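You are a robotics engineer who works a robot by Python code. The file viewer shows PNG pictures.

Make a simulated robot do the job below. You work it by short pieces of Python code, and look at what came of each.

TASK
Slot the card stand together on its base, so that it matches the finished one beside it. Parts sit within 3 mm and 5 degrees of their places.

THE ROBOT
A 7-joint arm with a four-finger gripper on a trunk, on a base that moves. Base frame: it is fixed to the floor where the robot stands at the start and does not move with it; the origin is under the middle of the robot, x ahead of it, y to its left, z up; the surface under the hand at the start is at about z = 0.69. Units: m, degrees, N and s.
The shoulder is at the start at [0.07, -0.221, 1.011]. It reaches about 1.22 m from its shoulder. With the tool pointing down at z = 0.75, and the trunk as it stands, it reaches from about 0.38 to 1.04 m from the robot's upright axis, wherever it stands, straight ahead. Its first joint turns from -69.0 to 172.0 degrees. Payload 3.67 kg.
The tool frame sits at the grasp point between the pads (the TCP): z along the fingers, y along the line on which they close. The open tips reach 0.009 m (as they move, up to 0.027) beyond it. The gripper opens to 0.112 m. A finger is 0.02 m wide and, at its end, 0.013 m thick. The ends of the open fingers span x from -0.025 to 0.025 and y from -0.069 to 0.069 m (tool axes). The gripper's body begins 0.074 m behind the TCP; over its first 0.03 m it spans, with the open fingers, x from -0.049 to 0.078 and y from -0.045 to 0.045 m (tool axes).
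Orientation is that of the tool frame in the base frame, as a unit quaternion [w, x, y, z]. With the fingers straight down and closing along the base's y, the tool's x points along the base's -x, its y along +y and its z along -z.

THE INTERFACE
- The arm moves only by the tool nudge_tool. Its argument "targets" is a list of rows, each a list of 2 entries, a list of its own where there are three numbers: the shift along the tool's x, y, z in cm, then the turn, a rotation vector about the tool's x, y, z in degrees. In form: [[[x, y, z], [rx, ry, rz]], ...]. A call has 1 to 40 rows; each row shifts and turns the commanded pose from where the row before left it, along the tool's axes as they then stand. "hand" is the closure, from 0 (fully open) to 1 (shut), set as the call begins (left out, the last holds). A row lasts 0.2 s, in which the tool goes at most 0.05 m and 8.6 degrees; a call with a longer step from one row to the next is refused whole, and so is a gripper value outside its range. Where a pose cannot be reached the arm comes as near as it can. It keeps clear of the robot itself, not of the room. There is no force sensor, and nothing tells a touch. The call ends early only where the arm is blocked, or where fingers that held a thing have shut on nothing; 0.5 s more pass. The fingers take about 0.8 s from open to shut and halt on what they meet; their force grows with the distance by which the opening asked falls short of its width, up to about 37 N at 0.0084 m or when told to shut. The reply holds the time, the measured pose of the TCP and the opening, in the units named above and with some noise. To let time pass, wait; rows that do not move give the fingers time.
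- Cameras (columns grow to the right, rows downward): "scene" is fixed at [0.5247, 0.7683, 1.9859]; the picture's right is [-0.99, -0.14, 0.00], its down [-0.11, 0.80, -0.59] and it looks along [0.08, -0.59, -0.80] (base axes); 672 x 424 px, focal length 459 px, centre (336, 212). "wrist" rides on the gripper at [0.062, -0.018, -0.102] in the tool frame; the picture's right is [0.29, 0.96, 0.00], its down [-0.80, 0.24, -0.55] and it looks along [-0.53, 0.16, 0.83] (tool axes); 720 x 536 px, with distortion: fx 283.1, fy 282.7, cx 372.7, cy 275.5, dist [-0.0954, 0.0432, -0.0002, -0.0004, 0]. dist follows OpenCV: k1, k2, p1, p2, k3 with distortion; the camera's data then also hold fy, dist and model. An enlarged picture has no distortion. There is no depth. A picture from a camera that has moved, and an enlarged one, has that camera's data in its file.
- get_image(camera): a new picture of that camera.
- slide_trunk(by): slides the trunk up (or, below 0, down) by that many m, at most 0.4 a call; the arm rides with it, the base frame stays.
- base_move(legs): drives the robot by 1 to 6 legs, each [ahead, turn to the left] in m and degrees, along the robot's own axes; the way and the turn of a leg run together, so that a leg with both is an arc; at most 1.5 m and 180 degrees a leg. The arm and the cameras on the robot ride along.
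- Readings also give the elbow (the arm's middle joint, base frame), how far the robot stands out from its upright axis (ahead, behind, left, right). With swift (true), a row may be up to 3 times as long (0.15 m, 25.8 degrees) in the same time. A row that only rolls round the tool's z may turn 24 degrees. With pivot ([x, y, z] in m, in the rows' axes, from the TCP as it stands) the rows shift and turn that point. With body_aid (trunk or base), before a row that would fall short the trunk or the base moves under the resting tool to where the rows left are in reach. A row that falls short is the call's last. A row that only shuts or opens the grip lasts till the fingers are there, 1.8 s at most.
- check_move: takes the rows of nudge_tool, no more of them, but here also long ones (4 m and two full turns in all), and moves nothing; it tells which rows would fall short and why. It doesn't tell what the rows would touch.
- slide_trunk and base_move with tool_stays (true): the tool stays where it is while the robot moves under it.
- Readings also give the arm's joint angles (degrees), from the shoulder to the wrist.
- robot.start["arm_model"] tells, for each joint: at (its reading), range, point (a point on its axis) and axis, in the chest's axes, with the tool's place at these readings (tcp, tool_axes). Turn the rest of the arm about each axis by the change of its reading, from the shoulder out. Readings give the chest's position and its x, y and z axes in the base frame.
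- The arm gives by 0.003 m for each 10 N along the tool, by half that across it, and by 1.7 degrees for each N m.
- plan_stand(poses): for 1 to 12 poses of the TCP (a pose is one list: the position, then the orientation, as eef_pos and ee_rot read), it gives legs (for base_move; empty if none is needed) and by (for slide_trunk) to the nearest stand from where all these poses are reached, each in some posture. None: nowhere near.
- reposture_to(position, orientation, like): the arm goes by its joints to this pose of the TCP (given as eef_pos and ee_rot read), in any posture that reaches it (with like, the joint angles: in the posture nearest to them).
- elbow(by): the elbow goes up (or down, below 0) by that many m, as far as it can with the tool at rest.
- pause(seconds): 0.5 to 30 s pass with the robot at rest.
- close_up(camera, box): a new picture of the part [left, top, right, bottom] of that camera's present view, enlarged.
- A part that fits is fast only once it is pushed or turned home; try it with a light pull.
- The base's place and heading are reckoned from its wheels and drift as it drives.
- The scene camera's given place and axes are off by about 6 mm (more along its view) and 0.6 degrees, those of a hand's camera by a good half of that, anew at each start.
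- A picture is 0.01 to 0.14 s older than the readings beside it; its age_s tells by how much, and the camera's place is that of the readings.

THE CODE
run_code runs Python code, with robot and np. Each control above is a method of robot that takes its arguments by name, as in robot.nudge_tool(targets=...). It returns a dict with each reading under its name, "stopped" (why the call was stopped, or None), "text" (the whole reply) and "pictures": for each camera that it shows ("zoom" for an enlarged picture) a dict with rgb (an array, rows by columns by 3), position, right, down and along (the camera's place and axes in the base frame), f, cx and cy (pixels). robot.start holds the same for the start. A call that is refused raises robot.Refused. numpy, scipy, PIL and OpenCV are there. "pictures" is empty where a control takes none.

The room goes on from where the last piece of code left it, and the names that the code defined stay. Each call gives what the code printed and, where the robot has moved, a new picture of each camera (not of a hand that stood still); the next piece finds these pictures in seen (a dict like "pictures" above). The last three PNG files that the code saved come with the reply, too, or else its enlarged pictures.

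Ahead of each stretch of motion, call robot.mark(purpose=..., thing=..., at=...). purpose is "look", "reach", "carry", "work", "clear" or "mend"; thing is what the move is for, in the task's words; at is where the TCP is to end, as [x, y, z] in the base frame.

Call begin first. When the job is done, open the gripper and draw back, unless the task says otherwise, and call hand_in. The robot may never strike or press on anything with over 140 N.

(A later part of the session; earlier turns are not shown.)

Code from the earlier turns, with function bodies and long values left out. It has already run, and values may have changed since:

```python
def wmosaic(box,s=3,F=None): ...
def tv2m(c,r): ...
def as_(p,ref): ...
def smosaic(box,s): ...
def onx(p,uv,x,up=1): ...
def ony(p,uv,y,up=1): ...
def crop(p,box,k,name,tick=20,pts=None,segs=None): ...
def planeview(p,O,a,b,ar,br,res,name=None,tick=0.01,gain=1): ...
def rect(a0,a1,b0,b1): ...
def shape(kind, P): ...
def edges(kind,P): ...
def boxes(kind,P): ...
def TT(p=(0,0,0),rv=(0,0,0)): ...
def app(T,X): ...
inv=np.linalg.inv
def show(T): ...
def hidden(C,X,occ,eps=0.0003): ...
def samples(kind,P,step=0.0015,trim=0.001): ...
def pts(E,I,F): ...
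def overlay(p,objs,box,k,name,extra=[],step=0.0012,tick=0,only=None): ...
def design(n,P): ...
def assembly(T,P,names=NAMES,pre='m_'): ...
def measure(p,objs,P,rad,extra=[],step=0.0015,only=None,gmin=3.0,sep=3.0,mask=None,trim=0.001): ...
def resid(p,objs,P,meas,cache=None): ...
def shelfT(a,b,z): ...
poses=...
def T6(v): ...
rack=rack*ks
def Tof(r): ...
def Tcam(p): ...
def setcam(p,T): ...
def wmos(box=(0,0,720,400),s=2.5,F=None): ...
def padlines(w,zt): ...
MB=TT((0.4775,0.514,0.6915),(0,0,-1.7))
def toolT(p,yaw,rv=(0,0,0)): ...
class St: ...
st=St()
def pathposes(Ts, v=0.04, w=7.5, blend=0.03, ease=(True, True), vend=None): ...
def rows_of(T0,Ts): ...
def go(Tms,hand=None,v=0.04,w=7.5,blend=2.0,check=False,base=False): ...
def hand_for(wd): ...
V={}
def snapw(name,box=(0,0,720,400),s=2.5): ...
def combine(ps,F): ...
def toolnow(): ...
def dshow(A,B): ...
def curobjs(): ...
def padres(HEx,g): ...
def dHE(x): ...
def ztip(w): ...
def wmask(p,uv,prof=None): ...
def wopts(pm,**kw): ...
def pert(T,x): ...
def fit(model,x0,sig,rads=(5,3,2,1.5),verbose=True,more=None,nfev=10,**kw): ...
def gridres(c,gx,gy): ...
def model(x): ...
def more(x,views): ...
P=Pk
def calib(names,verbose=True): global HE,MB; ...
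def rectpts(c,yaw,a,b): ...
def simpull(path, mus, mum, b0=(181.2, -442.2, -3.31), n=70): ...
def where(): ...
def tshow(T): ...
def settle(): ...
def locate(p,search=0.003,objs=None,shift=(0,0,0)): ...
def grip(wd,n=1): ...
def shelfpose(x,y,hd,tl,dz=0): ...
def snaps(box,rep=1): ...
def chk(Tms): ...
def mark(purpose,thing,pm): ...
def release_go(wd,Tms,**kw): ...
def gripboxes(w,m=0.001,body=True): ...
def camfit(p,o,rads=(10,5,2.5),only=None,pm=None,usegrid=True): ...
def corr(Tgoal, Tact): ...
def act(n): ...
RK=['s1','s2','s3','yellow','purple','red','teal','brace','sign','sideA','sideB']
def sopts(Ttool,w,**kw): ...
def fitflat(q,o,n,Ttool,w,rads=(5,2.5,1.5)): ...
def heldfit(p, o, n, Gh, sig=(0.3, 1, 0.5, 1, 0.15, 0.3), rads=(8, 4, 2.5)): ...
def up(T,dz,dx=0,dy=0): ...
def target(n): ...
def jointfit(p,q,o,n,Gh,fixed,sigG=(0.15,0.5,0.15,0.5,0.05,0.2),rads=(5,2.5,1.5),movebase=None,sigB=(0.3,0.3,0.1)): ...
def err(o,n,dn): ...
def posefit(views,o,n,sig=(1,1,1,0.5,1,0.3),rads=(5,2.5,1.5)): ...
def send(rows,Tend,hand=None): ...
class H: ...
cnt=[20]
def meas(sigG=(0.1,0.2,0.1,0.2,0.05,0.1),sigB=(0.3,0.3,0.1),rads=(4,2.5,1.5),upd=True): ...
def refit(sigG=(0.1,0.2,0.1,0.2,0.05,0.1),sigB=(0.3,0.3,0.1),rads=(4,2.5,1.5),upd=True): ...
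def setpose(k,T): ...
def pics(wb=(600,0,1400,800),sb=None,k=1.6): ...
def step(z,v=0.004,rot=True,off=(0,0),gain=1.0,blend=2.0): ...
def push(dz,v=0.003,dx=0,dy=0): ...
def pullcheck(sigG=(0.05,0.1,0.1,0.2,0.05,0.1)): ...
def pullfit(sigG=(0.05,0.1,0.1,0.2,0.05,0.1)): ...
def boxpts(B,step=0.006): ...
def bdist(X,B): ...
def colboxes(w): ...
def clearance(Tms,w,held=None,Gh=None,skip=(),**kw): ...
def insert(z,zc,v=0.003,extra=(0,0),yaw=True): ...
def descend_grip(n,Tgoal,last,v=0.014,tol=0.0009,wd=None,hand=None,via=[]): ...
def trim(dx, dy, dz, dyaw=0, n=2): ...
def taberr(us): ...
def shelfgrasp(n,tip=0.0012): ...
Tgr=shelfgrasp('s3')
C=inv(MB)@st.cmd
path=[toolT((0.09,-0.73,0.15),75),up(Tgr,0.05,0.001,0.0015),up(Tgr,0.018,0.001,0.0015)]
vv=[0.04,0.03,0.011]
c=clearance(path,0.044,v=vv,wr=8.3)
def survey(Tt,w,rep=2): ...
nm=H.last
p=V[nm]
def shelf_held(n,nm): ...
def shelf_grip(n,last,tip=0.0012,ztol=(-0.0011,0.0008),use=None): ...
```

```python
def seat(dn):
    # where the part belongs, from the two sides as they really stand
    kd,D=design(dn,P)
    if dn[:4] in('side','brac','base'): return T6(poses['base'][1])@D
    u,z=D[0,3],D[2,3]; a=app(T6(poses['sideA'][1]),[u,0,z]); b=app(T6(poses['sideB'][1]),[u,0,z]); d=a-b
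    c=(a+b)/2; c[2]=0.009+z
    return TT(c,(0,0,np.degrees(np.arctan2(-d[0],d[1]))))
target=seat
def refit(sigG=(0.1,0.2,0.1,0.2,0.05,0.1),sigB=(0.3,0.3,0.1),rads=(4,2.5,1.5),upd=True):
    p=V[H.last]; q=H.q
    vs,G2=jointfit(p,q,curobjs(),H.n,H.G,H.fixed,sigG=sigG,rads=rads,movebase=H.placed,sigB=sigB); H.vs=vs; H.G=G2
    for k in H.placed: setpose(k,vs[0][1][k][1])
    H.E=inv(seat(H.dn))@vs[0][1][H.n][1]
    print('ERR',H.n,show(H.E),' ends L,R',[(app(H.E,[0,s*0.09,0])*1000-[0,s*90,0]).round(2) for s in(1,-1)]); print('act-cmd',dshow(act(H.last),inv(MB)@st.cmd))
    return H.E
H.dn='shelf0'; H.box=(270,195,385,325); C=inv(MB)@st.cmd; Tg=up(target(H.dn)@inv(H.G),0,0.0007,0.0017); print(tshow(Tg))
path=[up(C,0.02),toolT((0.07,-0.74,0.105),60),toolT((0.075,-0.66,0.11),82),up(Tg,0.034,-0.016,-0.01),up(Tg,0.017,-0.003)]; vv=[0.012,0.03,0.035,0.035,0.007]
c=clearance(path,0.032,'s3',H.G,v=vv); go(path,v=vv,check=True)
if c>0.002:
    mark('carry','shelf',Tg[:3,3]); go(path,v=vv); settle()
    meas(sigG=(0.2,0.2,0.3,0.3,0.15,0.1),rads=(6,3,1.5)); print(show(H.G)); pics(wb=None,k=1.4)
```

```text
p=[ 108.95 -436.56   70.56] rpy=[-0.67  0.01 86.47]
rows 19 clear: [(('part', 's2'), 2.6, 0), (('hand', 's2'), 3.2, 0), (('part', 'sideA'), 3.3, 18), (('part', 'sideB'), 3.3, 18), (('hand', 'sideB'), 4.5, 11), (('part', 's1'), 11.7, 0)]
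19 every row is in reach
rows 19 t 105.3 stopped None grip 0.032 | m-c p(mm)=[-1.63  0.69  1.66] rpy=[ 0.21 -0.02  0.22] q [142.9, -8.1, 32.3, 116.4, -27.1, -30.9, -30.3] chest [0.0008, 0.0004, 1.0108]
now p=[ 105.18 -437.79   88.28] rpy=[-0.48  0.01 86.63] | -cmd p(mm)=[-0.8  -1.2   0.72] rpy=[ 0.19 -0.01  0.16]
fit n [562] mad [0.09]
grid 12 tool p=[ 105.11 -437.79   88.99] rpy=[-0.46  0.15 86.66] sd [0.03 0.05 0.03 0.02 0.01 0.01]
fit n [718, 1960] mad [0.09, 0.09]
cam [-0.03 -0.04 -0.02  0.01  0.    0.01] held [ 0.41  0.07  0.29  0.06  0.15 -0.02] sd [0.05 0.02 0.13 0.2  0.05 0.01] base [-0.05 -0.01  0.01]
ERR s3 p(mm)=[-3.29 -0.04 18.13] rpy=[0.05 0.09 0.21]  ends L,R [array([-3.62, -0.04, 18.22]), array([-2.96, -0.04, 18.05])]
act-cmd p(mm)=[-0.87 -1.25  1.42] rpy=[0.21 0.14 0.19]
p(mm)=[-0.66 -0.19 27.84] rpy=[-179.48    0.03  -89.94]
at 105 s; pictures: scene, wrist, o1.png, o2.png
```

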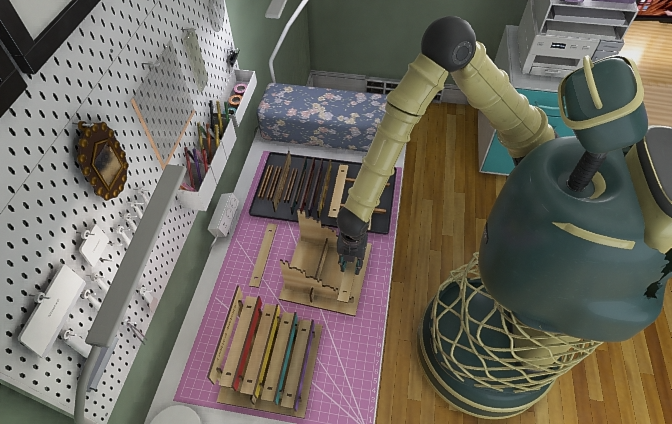

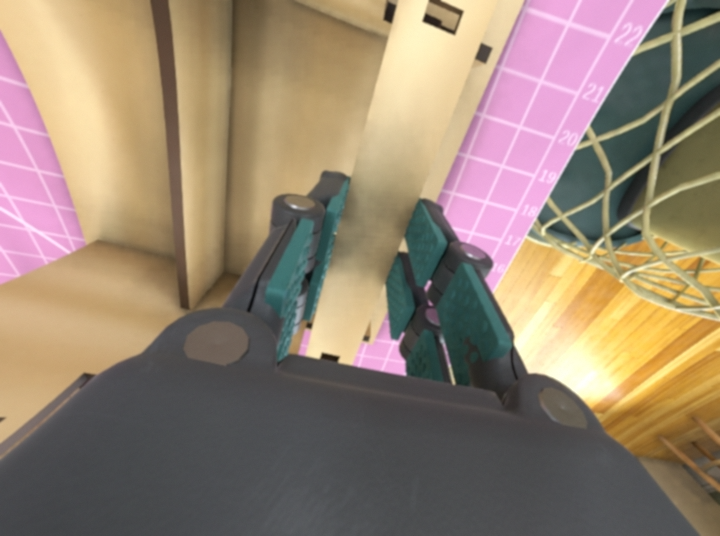

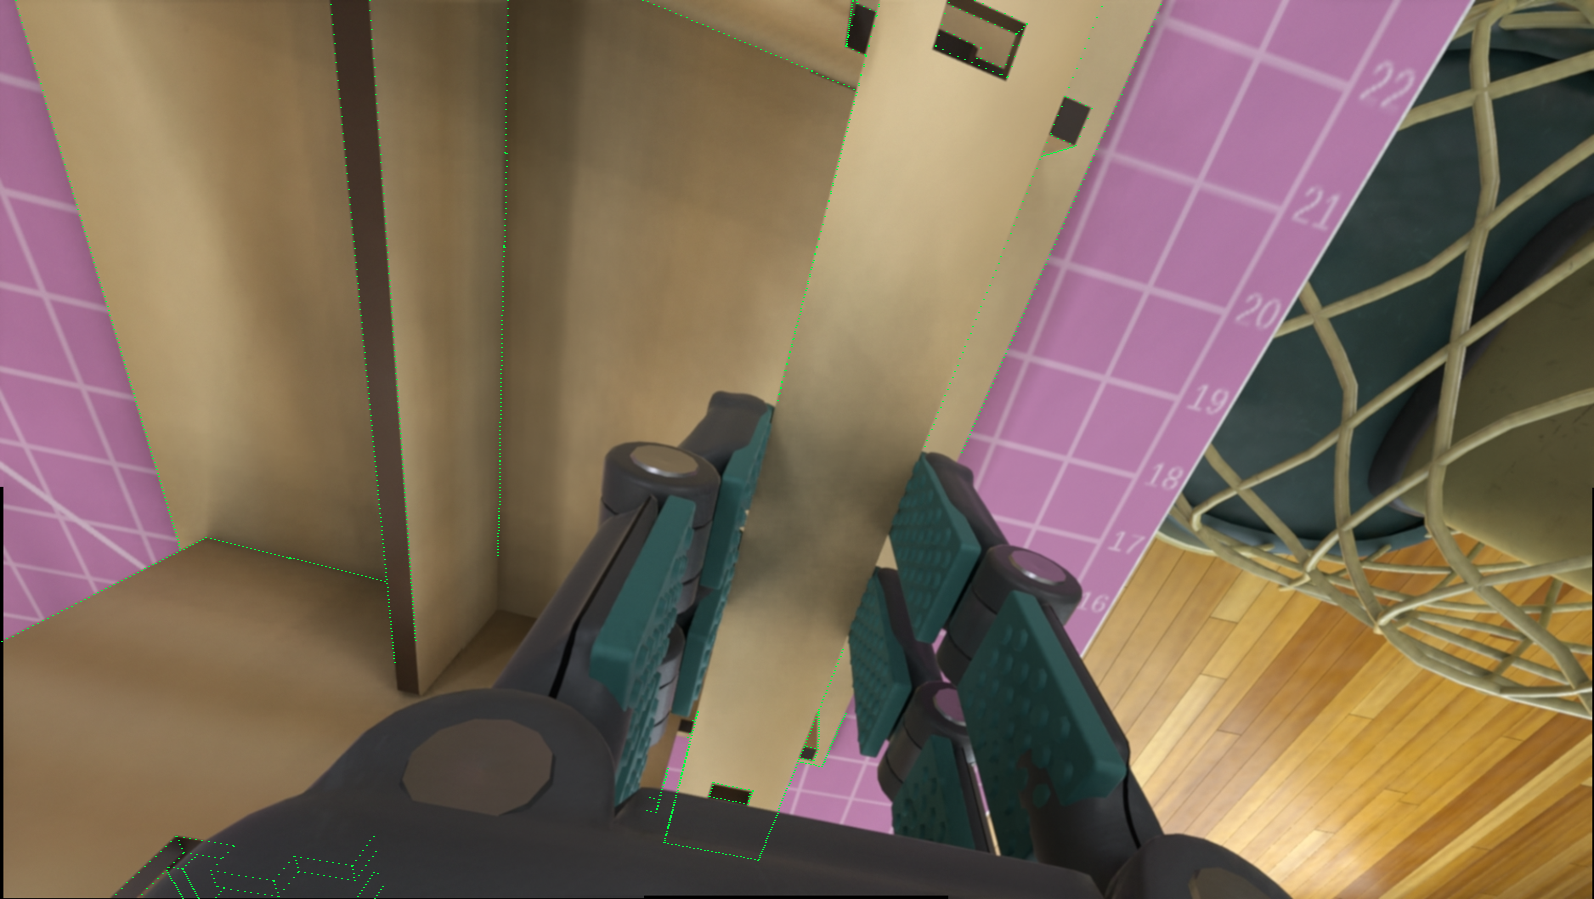

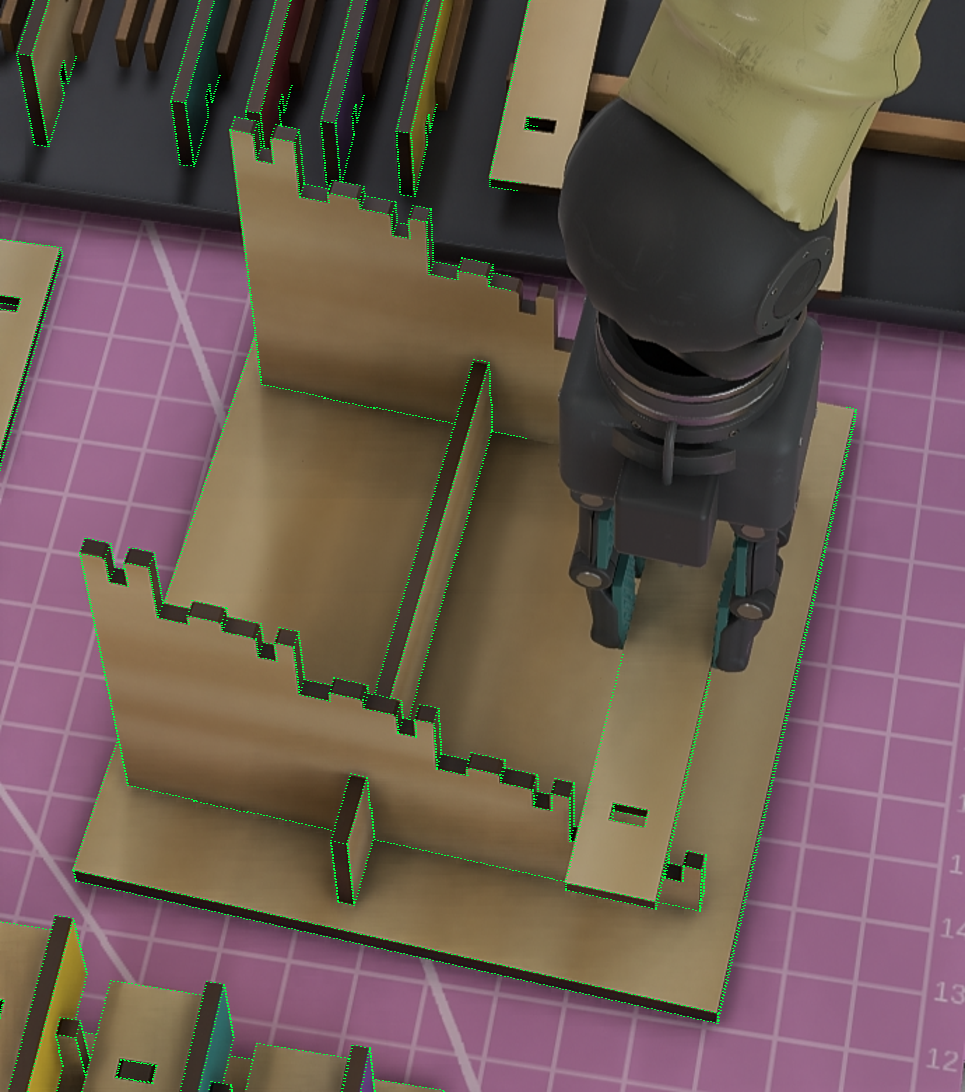

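```python
Tg=target(H.dn)@inv(H.G); mark('carry','first shelf',Tg[:3,3])
step(8.5,off=(-0.3,0)); meas(); pics()
```

```text
dcmd p(mm)=[ 2.94 -0.12 -9.63] rpy=[-0.06 -0.09 -0.21]
rows 5 t 106.5 stopped None grip 0.032 | m-c p(mm)=[ 0.24 -1.29  2.59] rpy=[ 0.43  0.05 -0.05] q [142.1, -8.5, 31.7, 116.0, -27.1, -30.2, -30.0] chest [0.0006, 0.0004, 1.0109]
now p=[ 108.95 -438.79   79.74] rpy=[-0.33  0.01 86.16] | -cmd p(mm)=[-0.01 -2.1   1.81] rpy=[ 0.4   0.08 -0.1 ]
fit n [583] mad [0.08]
grid 11 tool p=[ 108.52 -438.44   80.4 ] rpy=[-0.38  0.15 86.14] sd [0.03 0.05 0.02 0.02 0.01 0.01]
fit n [710, 1957] mad [0.08, 0.09]
cam [ 0.01  0.01 -0.02  0.    0.   -0.  ] held [-0.01 -0.01  0.07  0.02  0.03  0.  ] sd [0.03 0.02 0.08 0.16 0.03 0.01] base [-0.  0. -0.]
ERR s3 p(mm)=[ 0.21 -0.4   9.47] rpy=[ 0.1   0.08 -0.32]  ends L,R [array([ 0.72, -0.4 ,  9.62]), array([-0.3 , -0.39,  9.31])]
act-cmd p(mm)=[-0.35 -1.75  2.46] rpy=[ 0.35  0.23 -0.13]
at 106 s; pictures: scene, wrist, o1.png, o2.png
```

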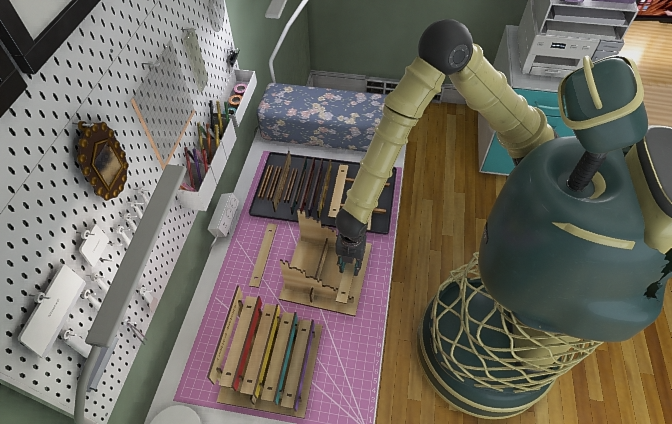

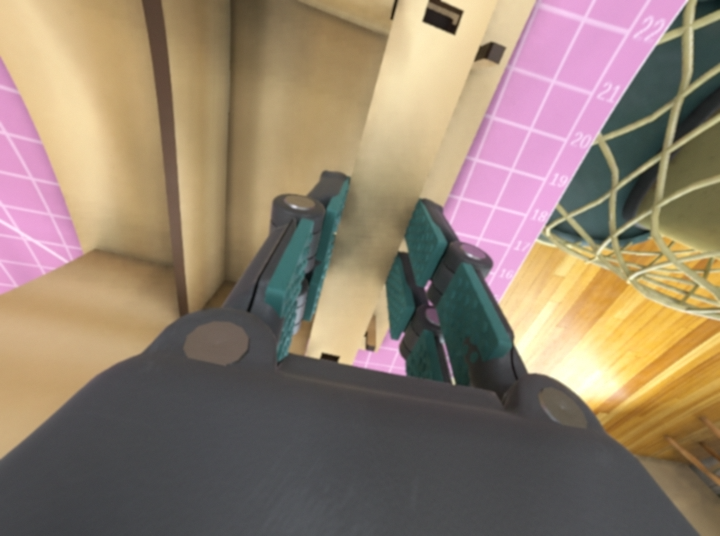

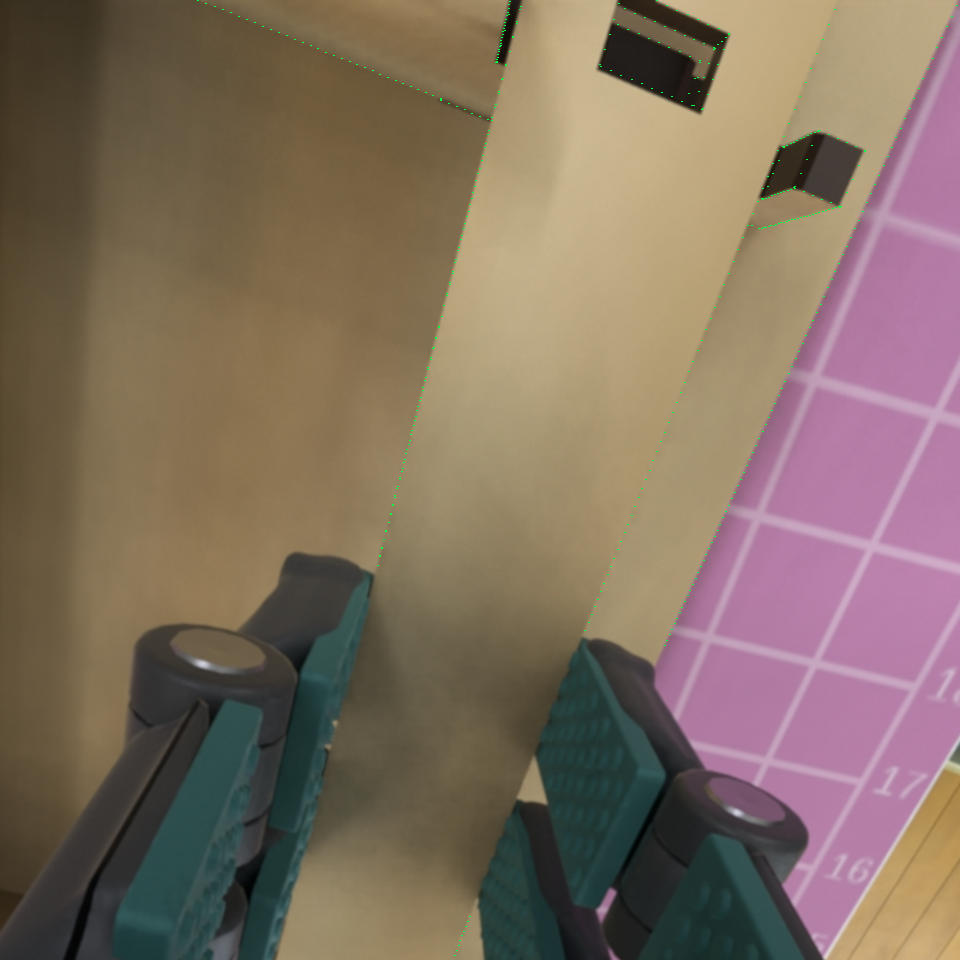

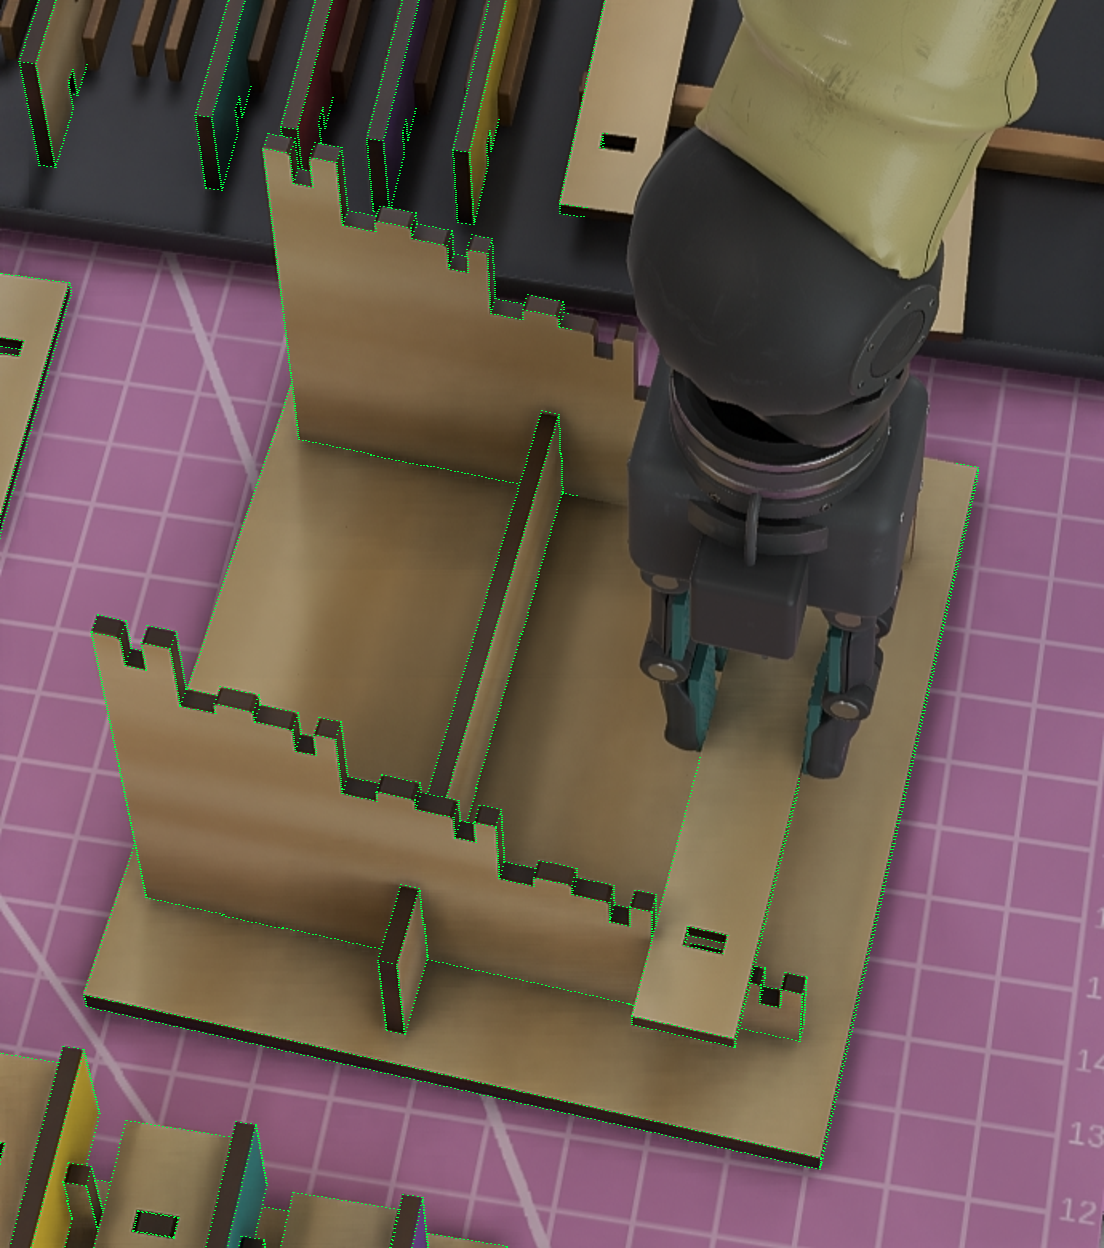

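```python
trim(-0.2,0.4,-2.2,0.25); meas();
```

```text
rows 2 t 107.1 stopped None grip 0.032 | m-c p(mm)=[ 0.3  -0.51  2.89] rpy=[ 0.43  0.06 -0.3 ] q [141.9, -8.7, 31.7, 115.9, -27.1, -30.0, -30.0] chest [0.0007, 0.0004, 1.0109]
now p=[ 109.01 -437.2    78.27] rpy=[-0.4   0.02 86.12] | -cmd p(mm)=[ 0.27 -0.94  2.54] rpy=[ 0.33  0.09 -0.39]
fit n [558] mad [0.09]
grid 10 tool p=[ 108.87 -437.44   78.05] rpy=[-0.4   0.15 86.14] sd [0.03 0.05 0.02 0.02 0.01 0.01]
fit n [698, 1960] mad [0.08, 0.09]
cam [ 0.03 -0.05 -0.02  0.02  0.01 -0.  ] held [-0.01  0.01  0.04  0.01 -0.04 -0.01] sd [0.03 0.02 0.07 0.16 0.03 0.01] base [ 0.01 -0.   -0.  ]
ERR s3 p(mm)=[0.5  0.61 7.11] rpy=[ 0.14  0.07 -0.31]  ends L,R [array([0.99, 0.61, 7.33]), array([0.01, 0.62, 6.89])]
act-cmd p(mm)=[ 0.19 -1.19  2.33] rpy=[ 0.35  0.24 -0.37]
at 107 s; pictures: scene, wrist, 770_zoom.png, 771_zoom.png, 772_zoom.png
```

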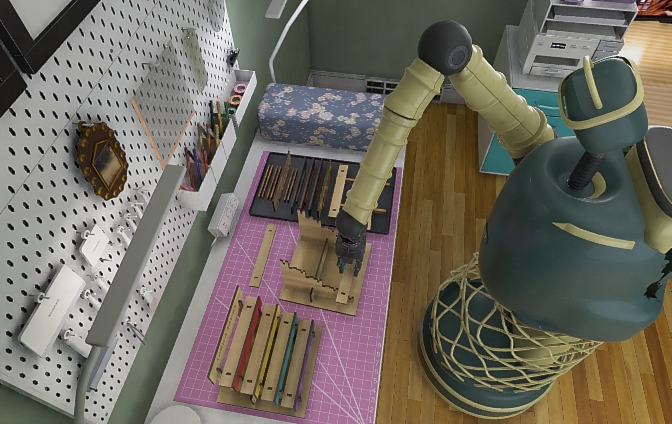

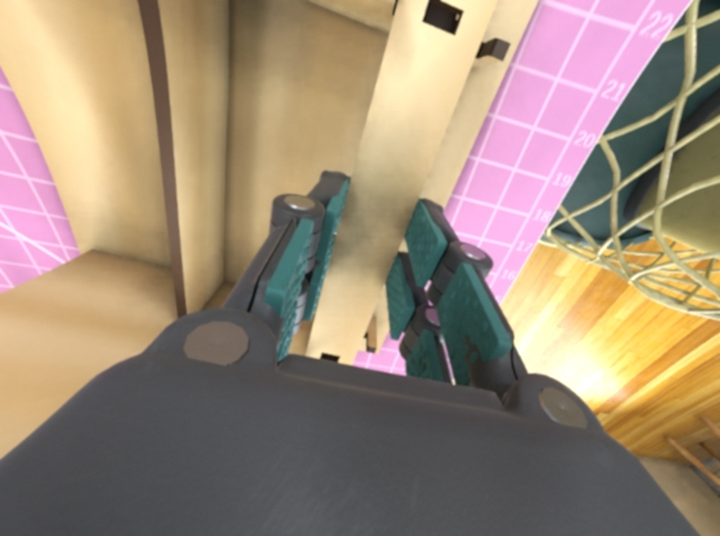

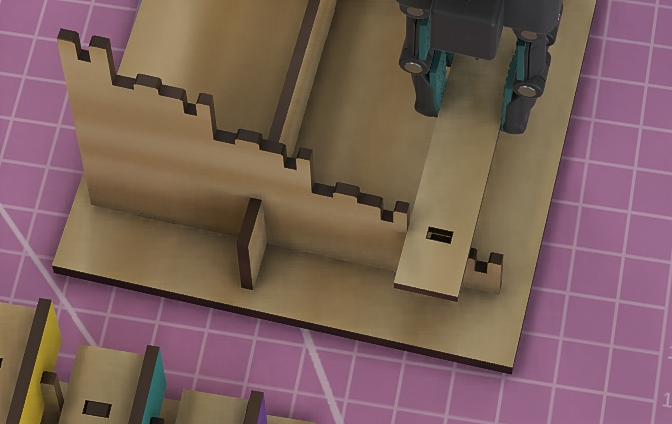

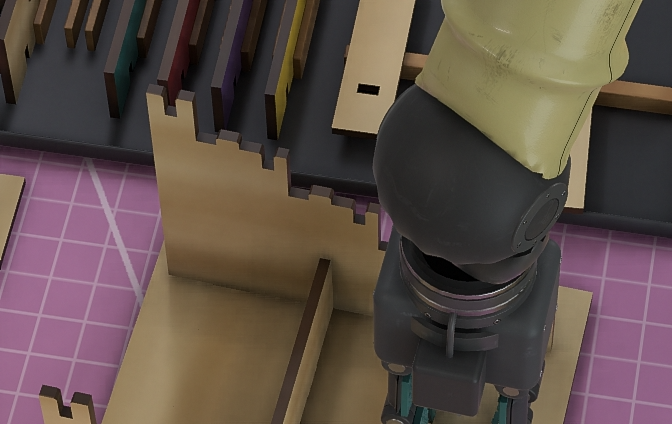

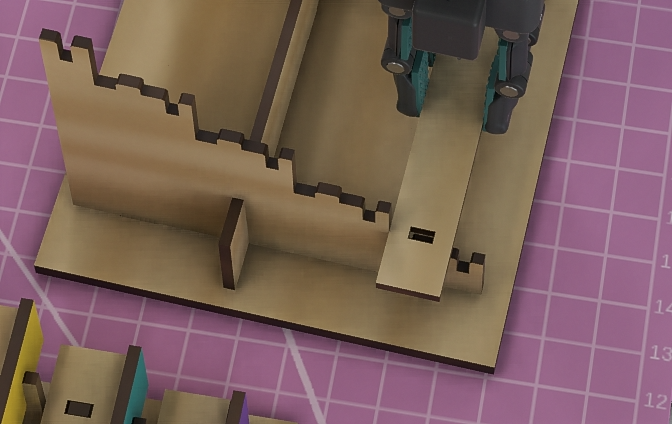

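```python
trim(-0.5,-0.55,-1.0,0.2); meas(); pics()
```

```text
rows 2 t 108.1 stopped None grip 0.032 | m-c p(mm)=[-1.94 -0.41  1.59] rpy=[ 0.35 -0.02 -0.02] q [141.9, -8.7, 31.7, 116.2, -27.4, -29.8, -30.2] chest [0.0005, 0.0003, 1.0109]
now p=[ 106.51 -437.43   76.16] rpy=[-0.42  0.08 86.67] | -cmd p(mm)=[-1.68 -0.59  1.44] rpy=[ 0.31  0.15 -0.04]
fit n [524] mad [0.09]
grid 9 tool p=[ 107.38 -438.18   76.56] rpy=[-0.37  0.17 86.64] sd [0.03 0.05 0.02 0.02 0.01 0.01]
fit n [691, 1954] mad [0.09, 0.09]
cam [ 0.01  0.03 -0.01 -0.    0.   -0.01] held [-0.01 -0.01  0.04 -0.02  0.01  0.01] sd [0.03 0.02 0.07 0.16 0.03 0.01] base [ 0.    0.01 -0.  ]
ERR s3 p(mm)=[-0.95 -0.18  5.55] rpy=[0.13 0.11 0.18]  ends L,R [array([-1.24, -0.18,  5.76]), array([-0.67, -0.17,  5.34])]
act-cmd p(mm)=[-0.77 -1.37  1.82] rpy=[ 0.35  0.25 -0.08]
at 108 s; pictures: scene, wrist, o1.png, o2.png
```

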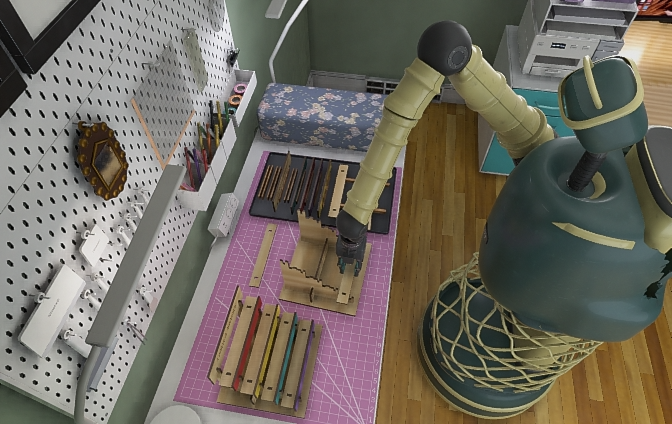

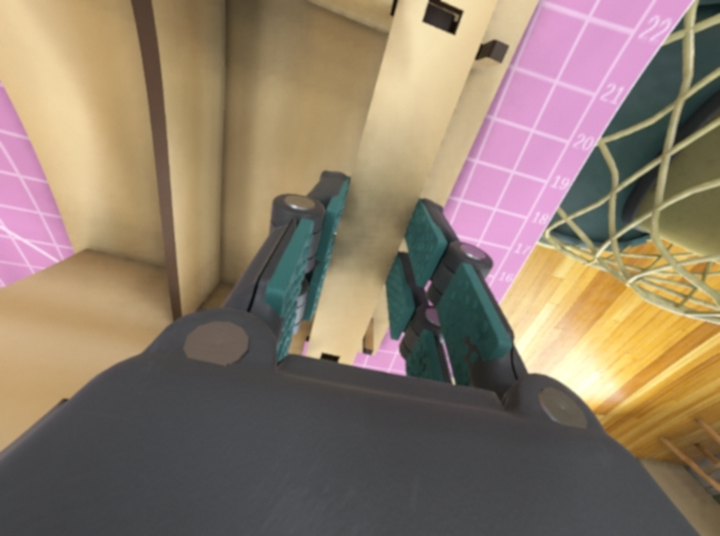

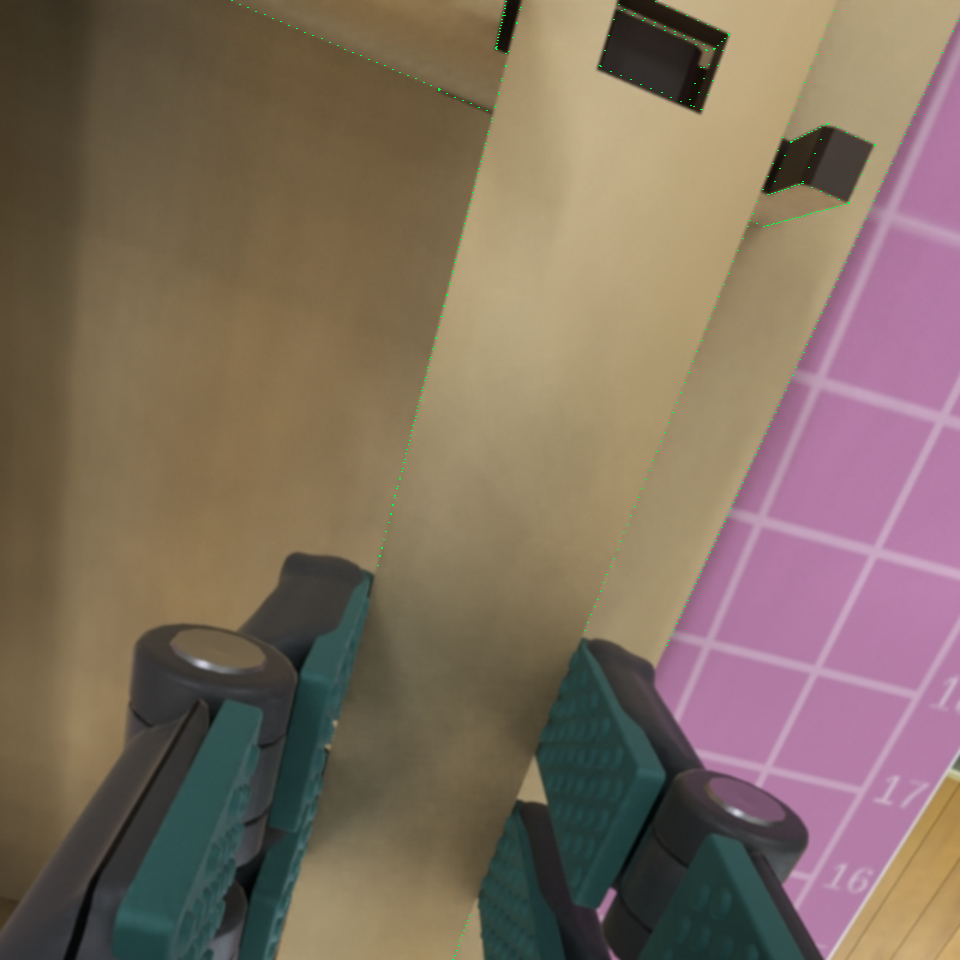

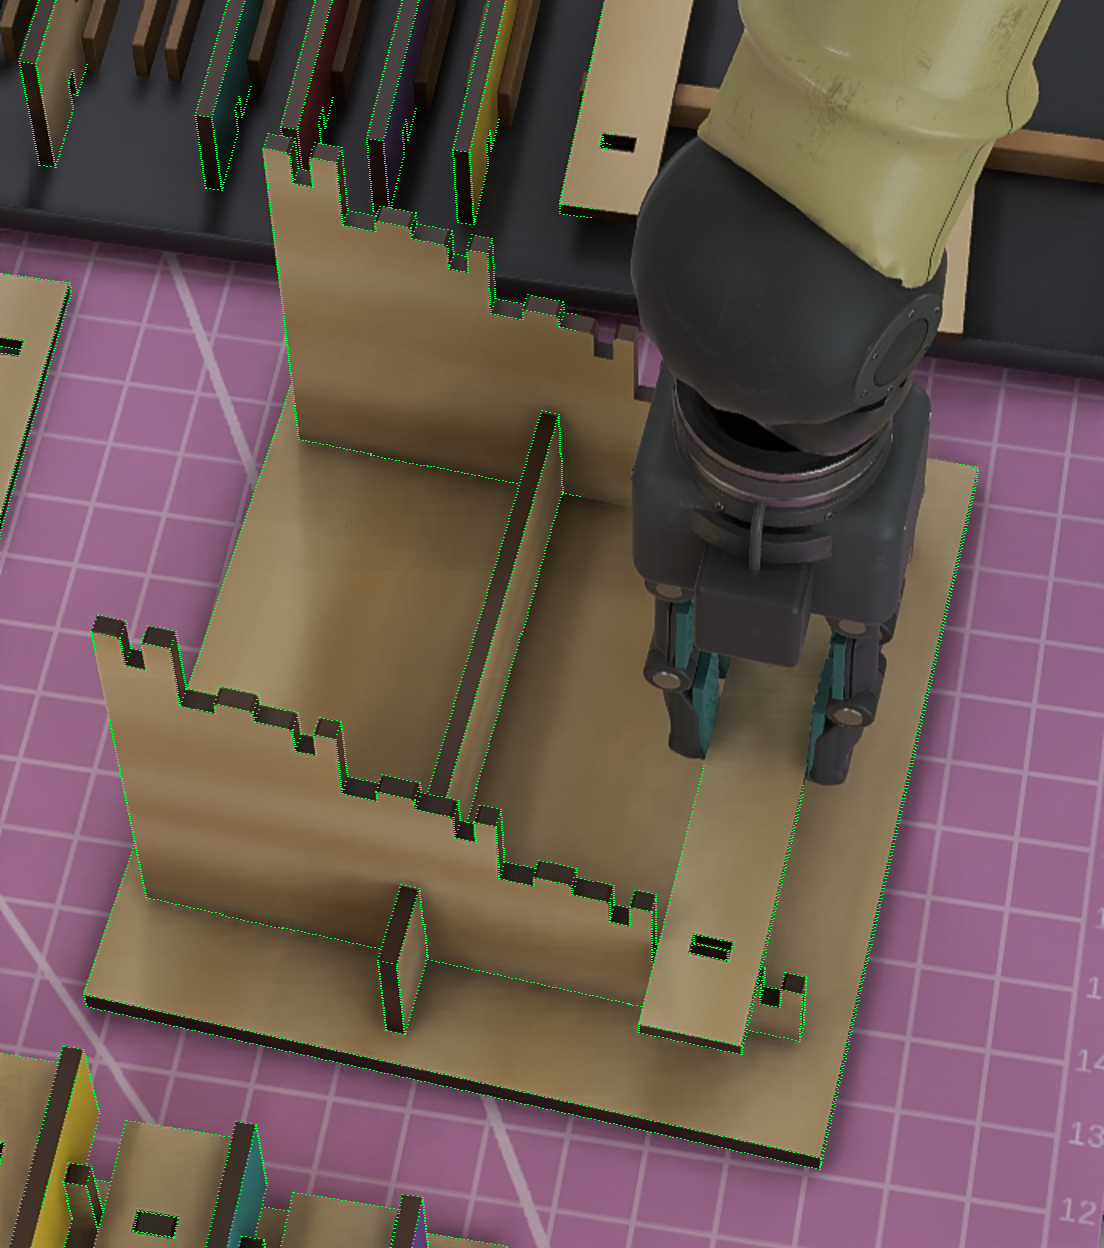

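```python
Tg=target(H.dn)@inv(H.G); mark('work','first shelf',Tg[:3,3])
def lower(dx,dy,dz1,dz2,v=0.003):
    C=inv(MB)@st.cmd; R=T6(poses['base'][1])[:3,:3]
    go([TT(R@np.array([dx,dy,dz1])/1000)@C,TT(R@np.array([dx,dy,dz2])/1000)@C],v=[0.0015,v],blend=1.0); settle()
lower(0.6,0.1,-1.2,-8.0); meas(sigG=(0.2,0.2,0.5,0.5,0.15,0.1)); pics()
```

```text
rows 5 t 109.3 stopped None grip 0.032 | m-c p(mm)=[ 1.15 -1.04  3.49] rpy=[ 0.27  0.23 -0.02] q [141.3, -9.1, 31.3, 115.9, -27.5, -29.5, -30.2] chest [0.0003, 0.0002, 1.011]
now p=[ 109.25 -439.13   70.63] rpy=[-0.64  0.1  86.64] | -cmd p(mm)=[ 0.4  -2.42  3.9 ] rpy=[ 0.09  0.18 -0.07]
fit n [513] mad [0.17]
grid 7 tool p=[ 108.86 -438.59   70.74] rpy=[-0.54  0.23 86.49] sd [0.03 0.05 0.03 0.02 0.01 0.01]
fit n [663, 1945] mad [0.11, 0.23]
cam [ 0.28 -0.02 -0.01 -0.01 -0.    0.14] held [ 0.08  0.02  0.03  0.06 -0.17 -0.01] sd [0.04 0.02 0.1  0.23 0.05 0.01] base [0.14 0.12 0.13]
ERR s3 p(mm)=[ 0.51 -0.71 -0.31] rpy=[0.11 0.11 0.05]  ends L,R [array([ 0.42, -0.71, -0.13]), array([ 0.59, -0.71, -0.49])]
act-cmd p(mm)=[ 0.23 -1.93  3.99] rpy=[ 0.17  0.32 -0.09]
at 109 s; pictures: scene, wrist, o1.png, o2.png
```

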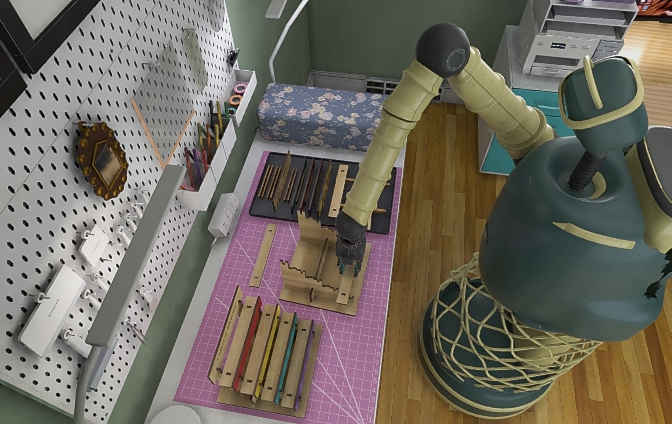

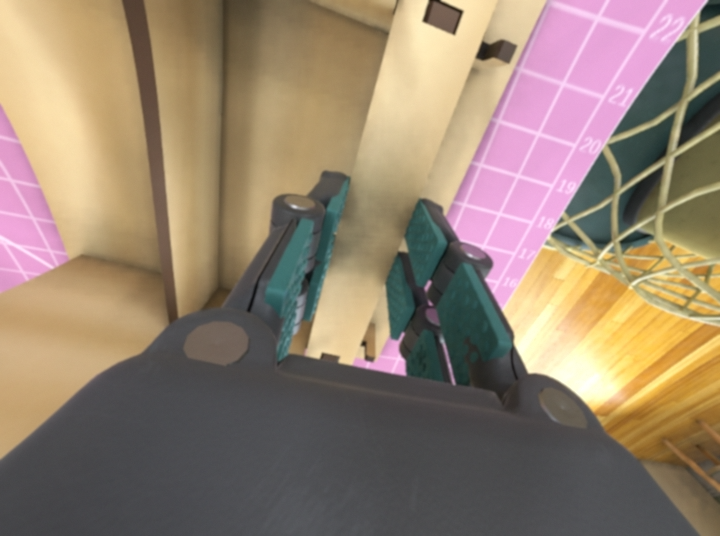

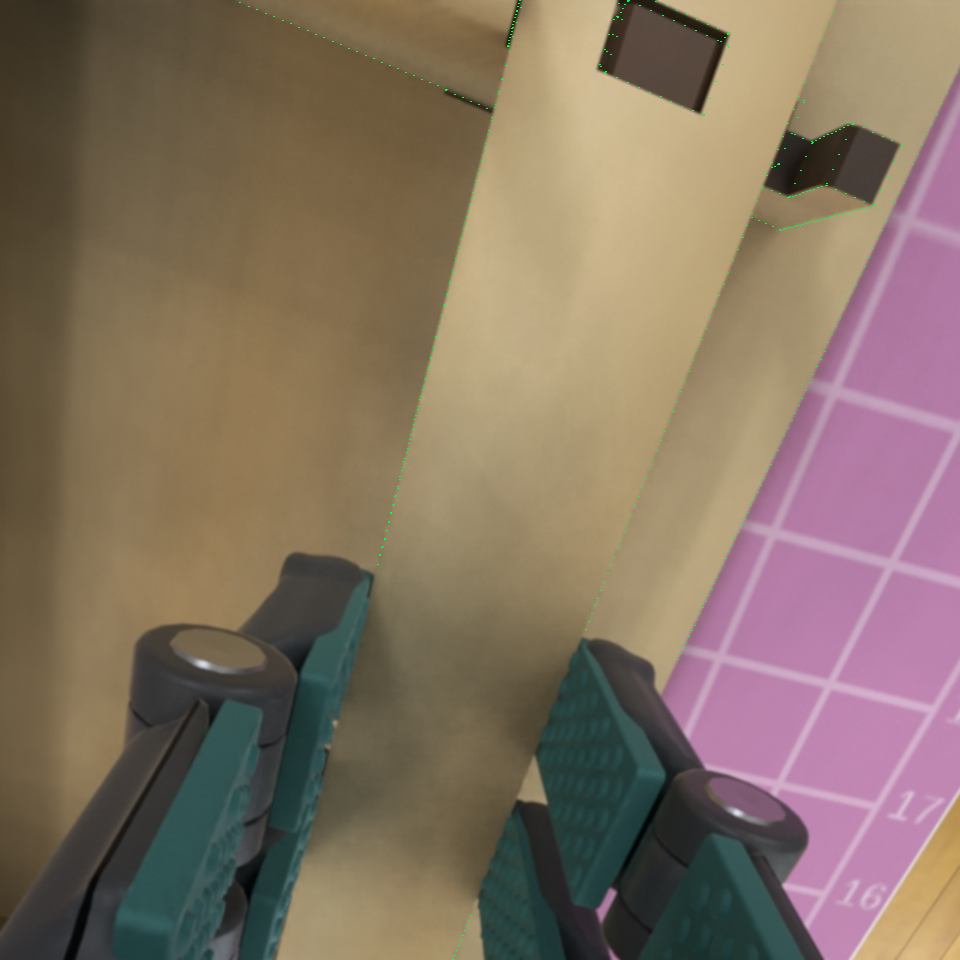

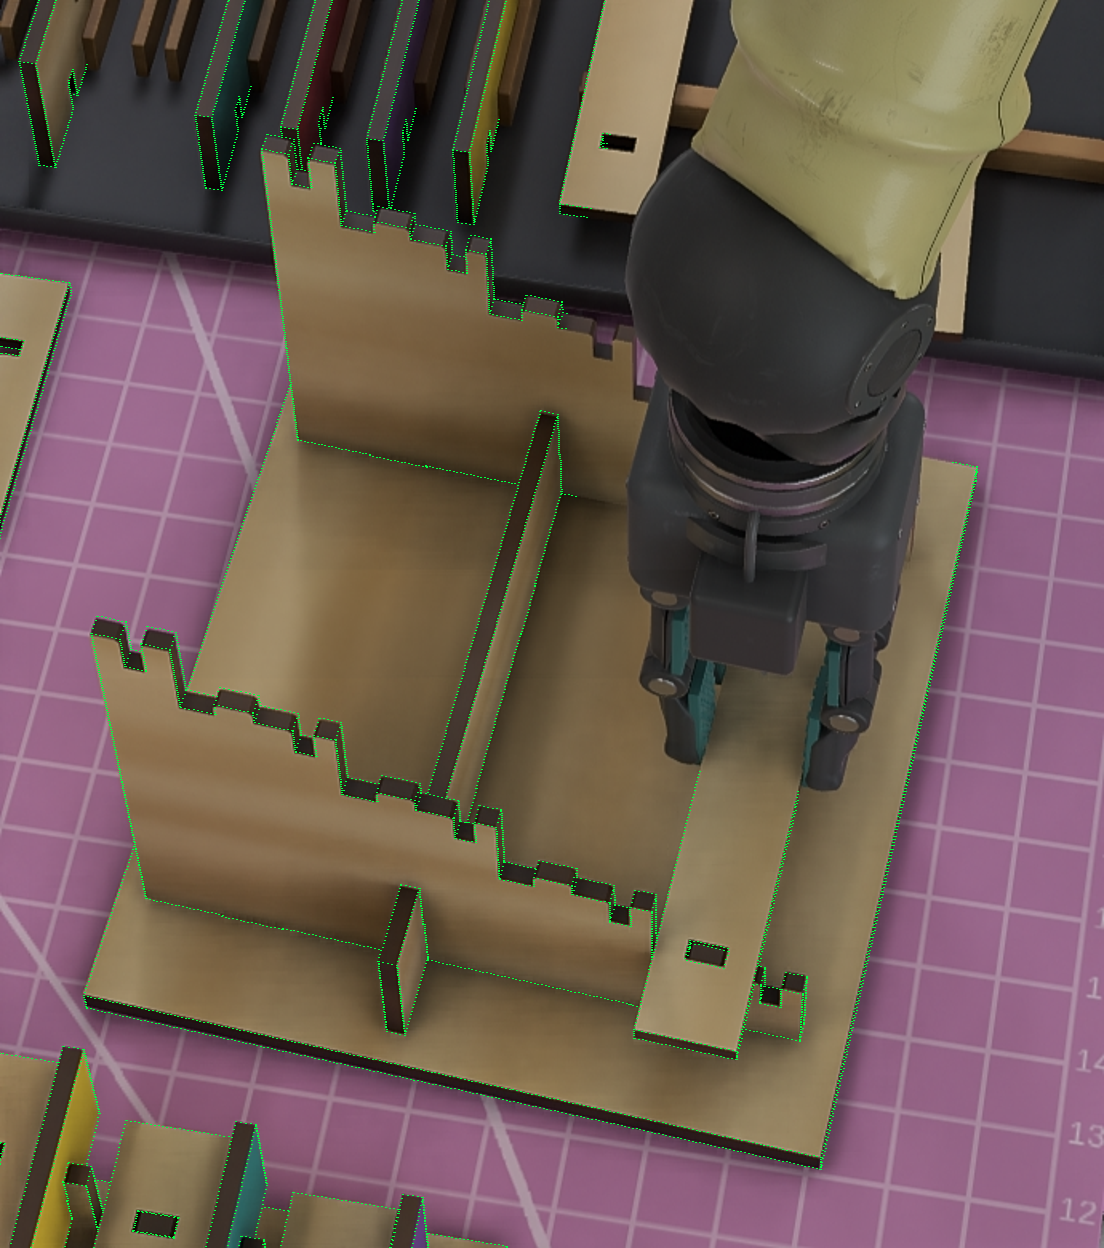

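```python
Tt=act(H.last)
q2=snaps((320,150,400,240),rep=2)
o=curobjs(); o['s3']=('shelf',target('shelf0'))
T=fitflat(q2,o,'s2',Tt,0.032,rads=(14,7,3,1.5)); o['s2']=('shelf',T)
overlay(q2,o,None,2,'o2.png',extra=sopts(Tt,0.032)['extra'])
print(rack*1000)
```

```text
fit n [0] mad [None]
s2 [  84.94 -724.33   18.13    0.      0.      3.7 ]
[[[ 241.4787 -837.7223    2.9812]
  [ 245.8511 -687.6677   22.856 ]]

 [[ 253.4036 -837.7223    2.9812]
  [ 257.776  -687.6677   22.856 ]]

 [[ 273.0796 -837.7223    2.9812]
  [ 277.4521 -687.6677   22.856 ]]

 [[ 285.0045 -837.7223    2.9812]
  [ 289.3769 -687.6677   22.856 ]]

 [[ 303.8855 -837.7223    2.9812]
  [ 308.258  -687.6677   22.856 ]]

 [[ 315.8104 -837.7223    2.9812]
  [ 320.1828 -687.6677   22.856 ]]

 [[ 334.6914 -837.7223    2.9812]
  [ 339.0639 -687.6677   22.856 ]]

 [[ 346.6163 -837.7223    2.9812]
  [ 350.9888 -687.6677   22.856 ]]

 [[ 365.4974 -837.7223    2.9812]
  [ 369.8698 -687.6677   22.856 ]]

 [[ 377.4222 -837.7223    2.9812]
  [ 381.7947 -687.6677   22.856 ]]

 [[ 396.502  -837.7223    2.9812]
  [ 400.8745 -687.6677   22.856 ]]

 [[ 408.4269 -837.7223    2.9812]
  [ 412.7994 -687.6677   22.856 ]]

 [[ 427.1092 -837.7223    2.9812]
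  [ 431.4817 -687.6677   22.856 ]]

 [[ 439.0341 -837.7223    2.9812]
  [ 443.4065 -687.6677   22.856 ]]

 [[ 458.1139 -837.7223    2.9812]
  [ 462.4863 -687.6677   22.856 ]]

 [[ 470.0388 -837.7223    2.9812]
  [ 474.4112 -687.6677   22.856 ]]]
at 109 s; pictures: o2.png
```

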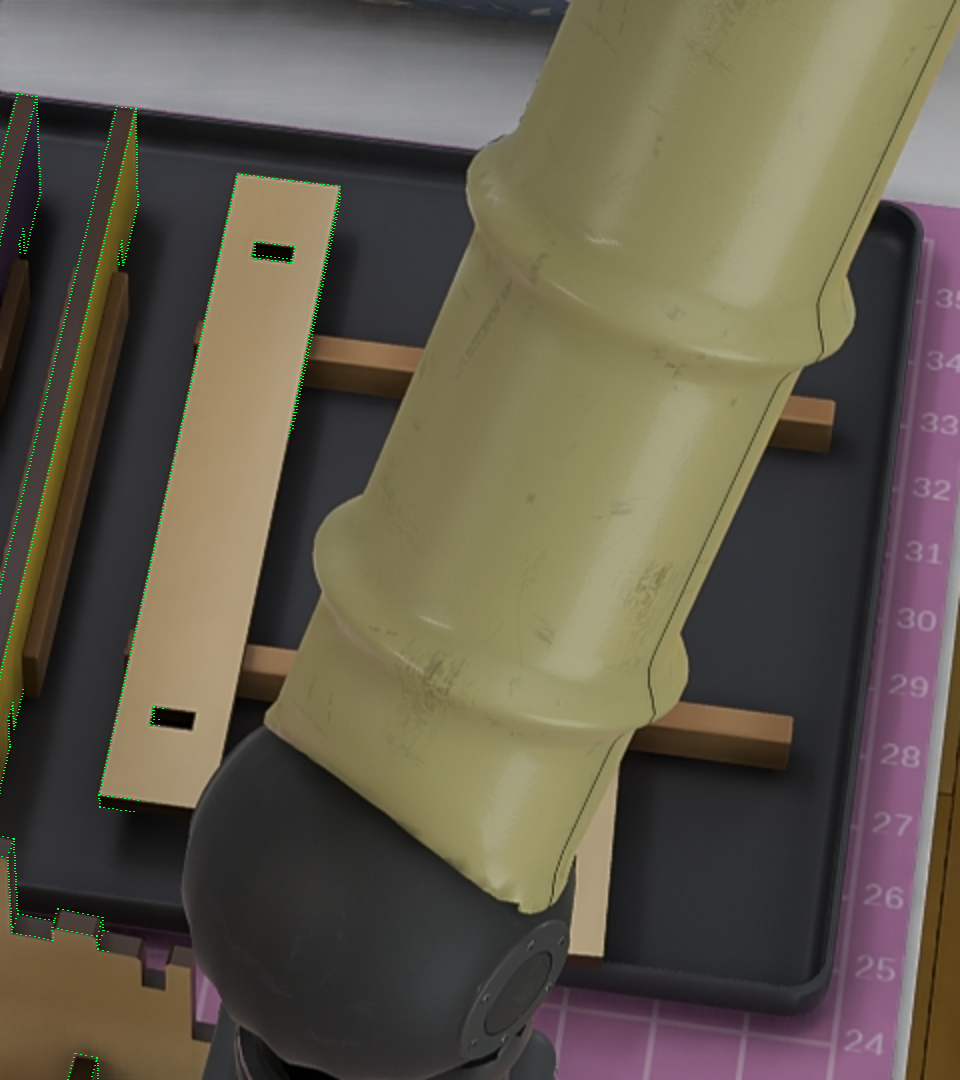

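```python
def press_release(n,dn,thing,over=3.5,back=5.2,wd=0.044):
    C=inv(MB)@st.cmd
    Ts=pathposes([st.cmd,MB@up(C,-over/1000)],0.003,7.5,2.0); Ts+= [Ts[-1]]
    Ts+=pathposes([Ts[-1],MB@up(C,(back-over)/1000)],0.004,7.5,1.0)
    send(rows_of(st.cmd,Ts),Ts[-1])
    setpose(n,target(dn)); H.placed.append(n); H.fixed.append(n)
    C=inv(MB)@st.cmd; mark('clear',thing,up(C,0.04)[:3,3]); grip(wd,1)
press_release('s3','shelf0','first shelf')
C=inv(MB)@st.cmd
Th=up(shelfgrasp('s2',0.0015),0.020,0.0007,0.0017)
path=[up(C,0.052), up(C,0.062,-0.012,-0.09), up(Th,0.03,0.003,0.03), Th]
print(clearance(path,0.044,v=[0.025,0.04,0.04,0.025],skip=('s3',)))
```

```text
rows 8 t 111.3 stopped None grip 0.032 | m-c p(mm)=[ 0.75 -0.85  1.79] rpy=[0.27 0.07 0.07] q [141.3, -9.1, 31.3, 115.9, -27.5, -29.5, -30.2] chest [0.0004, 0.0003, 1.0107]
rows 1 t 111.9 stopped None grip 0.0444 | m-c p(mm)=[ 0.25 -0.95  0.89] rpy=[ 0.27  0.23 -0.02] q [141.2, -9.1, 31.3, 115.9, -27.5, -29.4, -30.2] chest [0.0005, 0.0003, 1.0108]
rows 13 clear: [(('hand', 's2'), 16.7, 12)]
0.016663841972114804
at 112 s; pictures: scene, wrist
```

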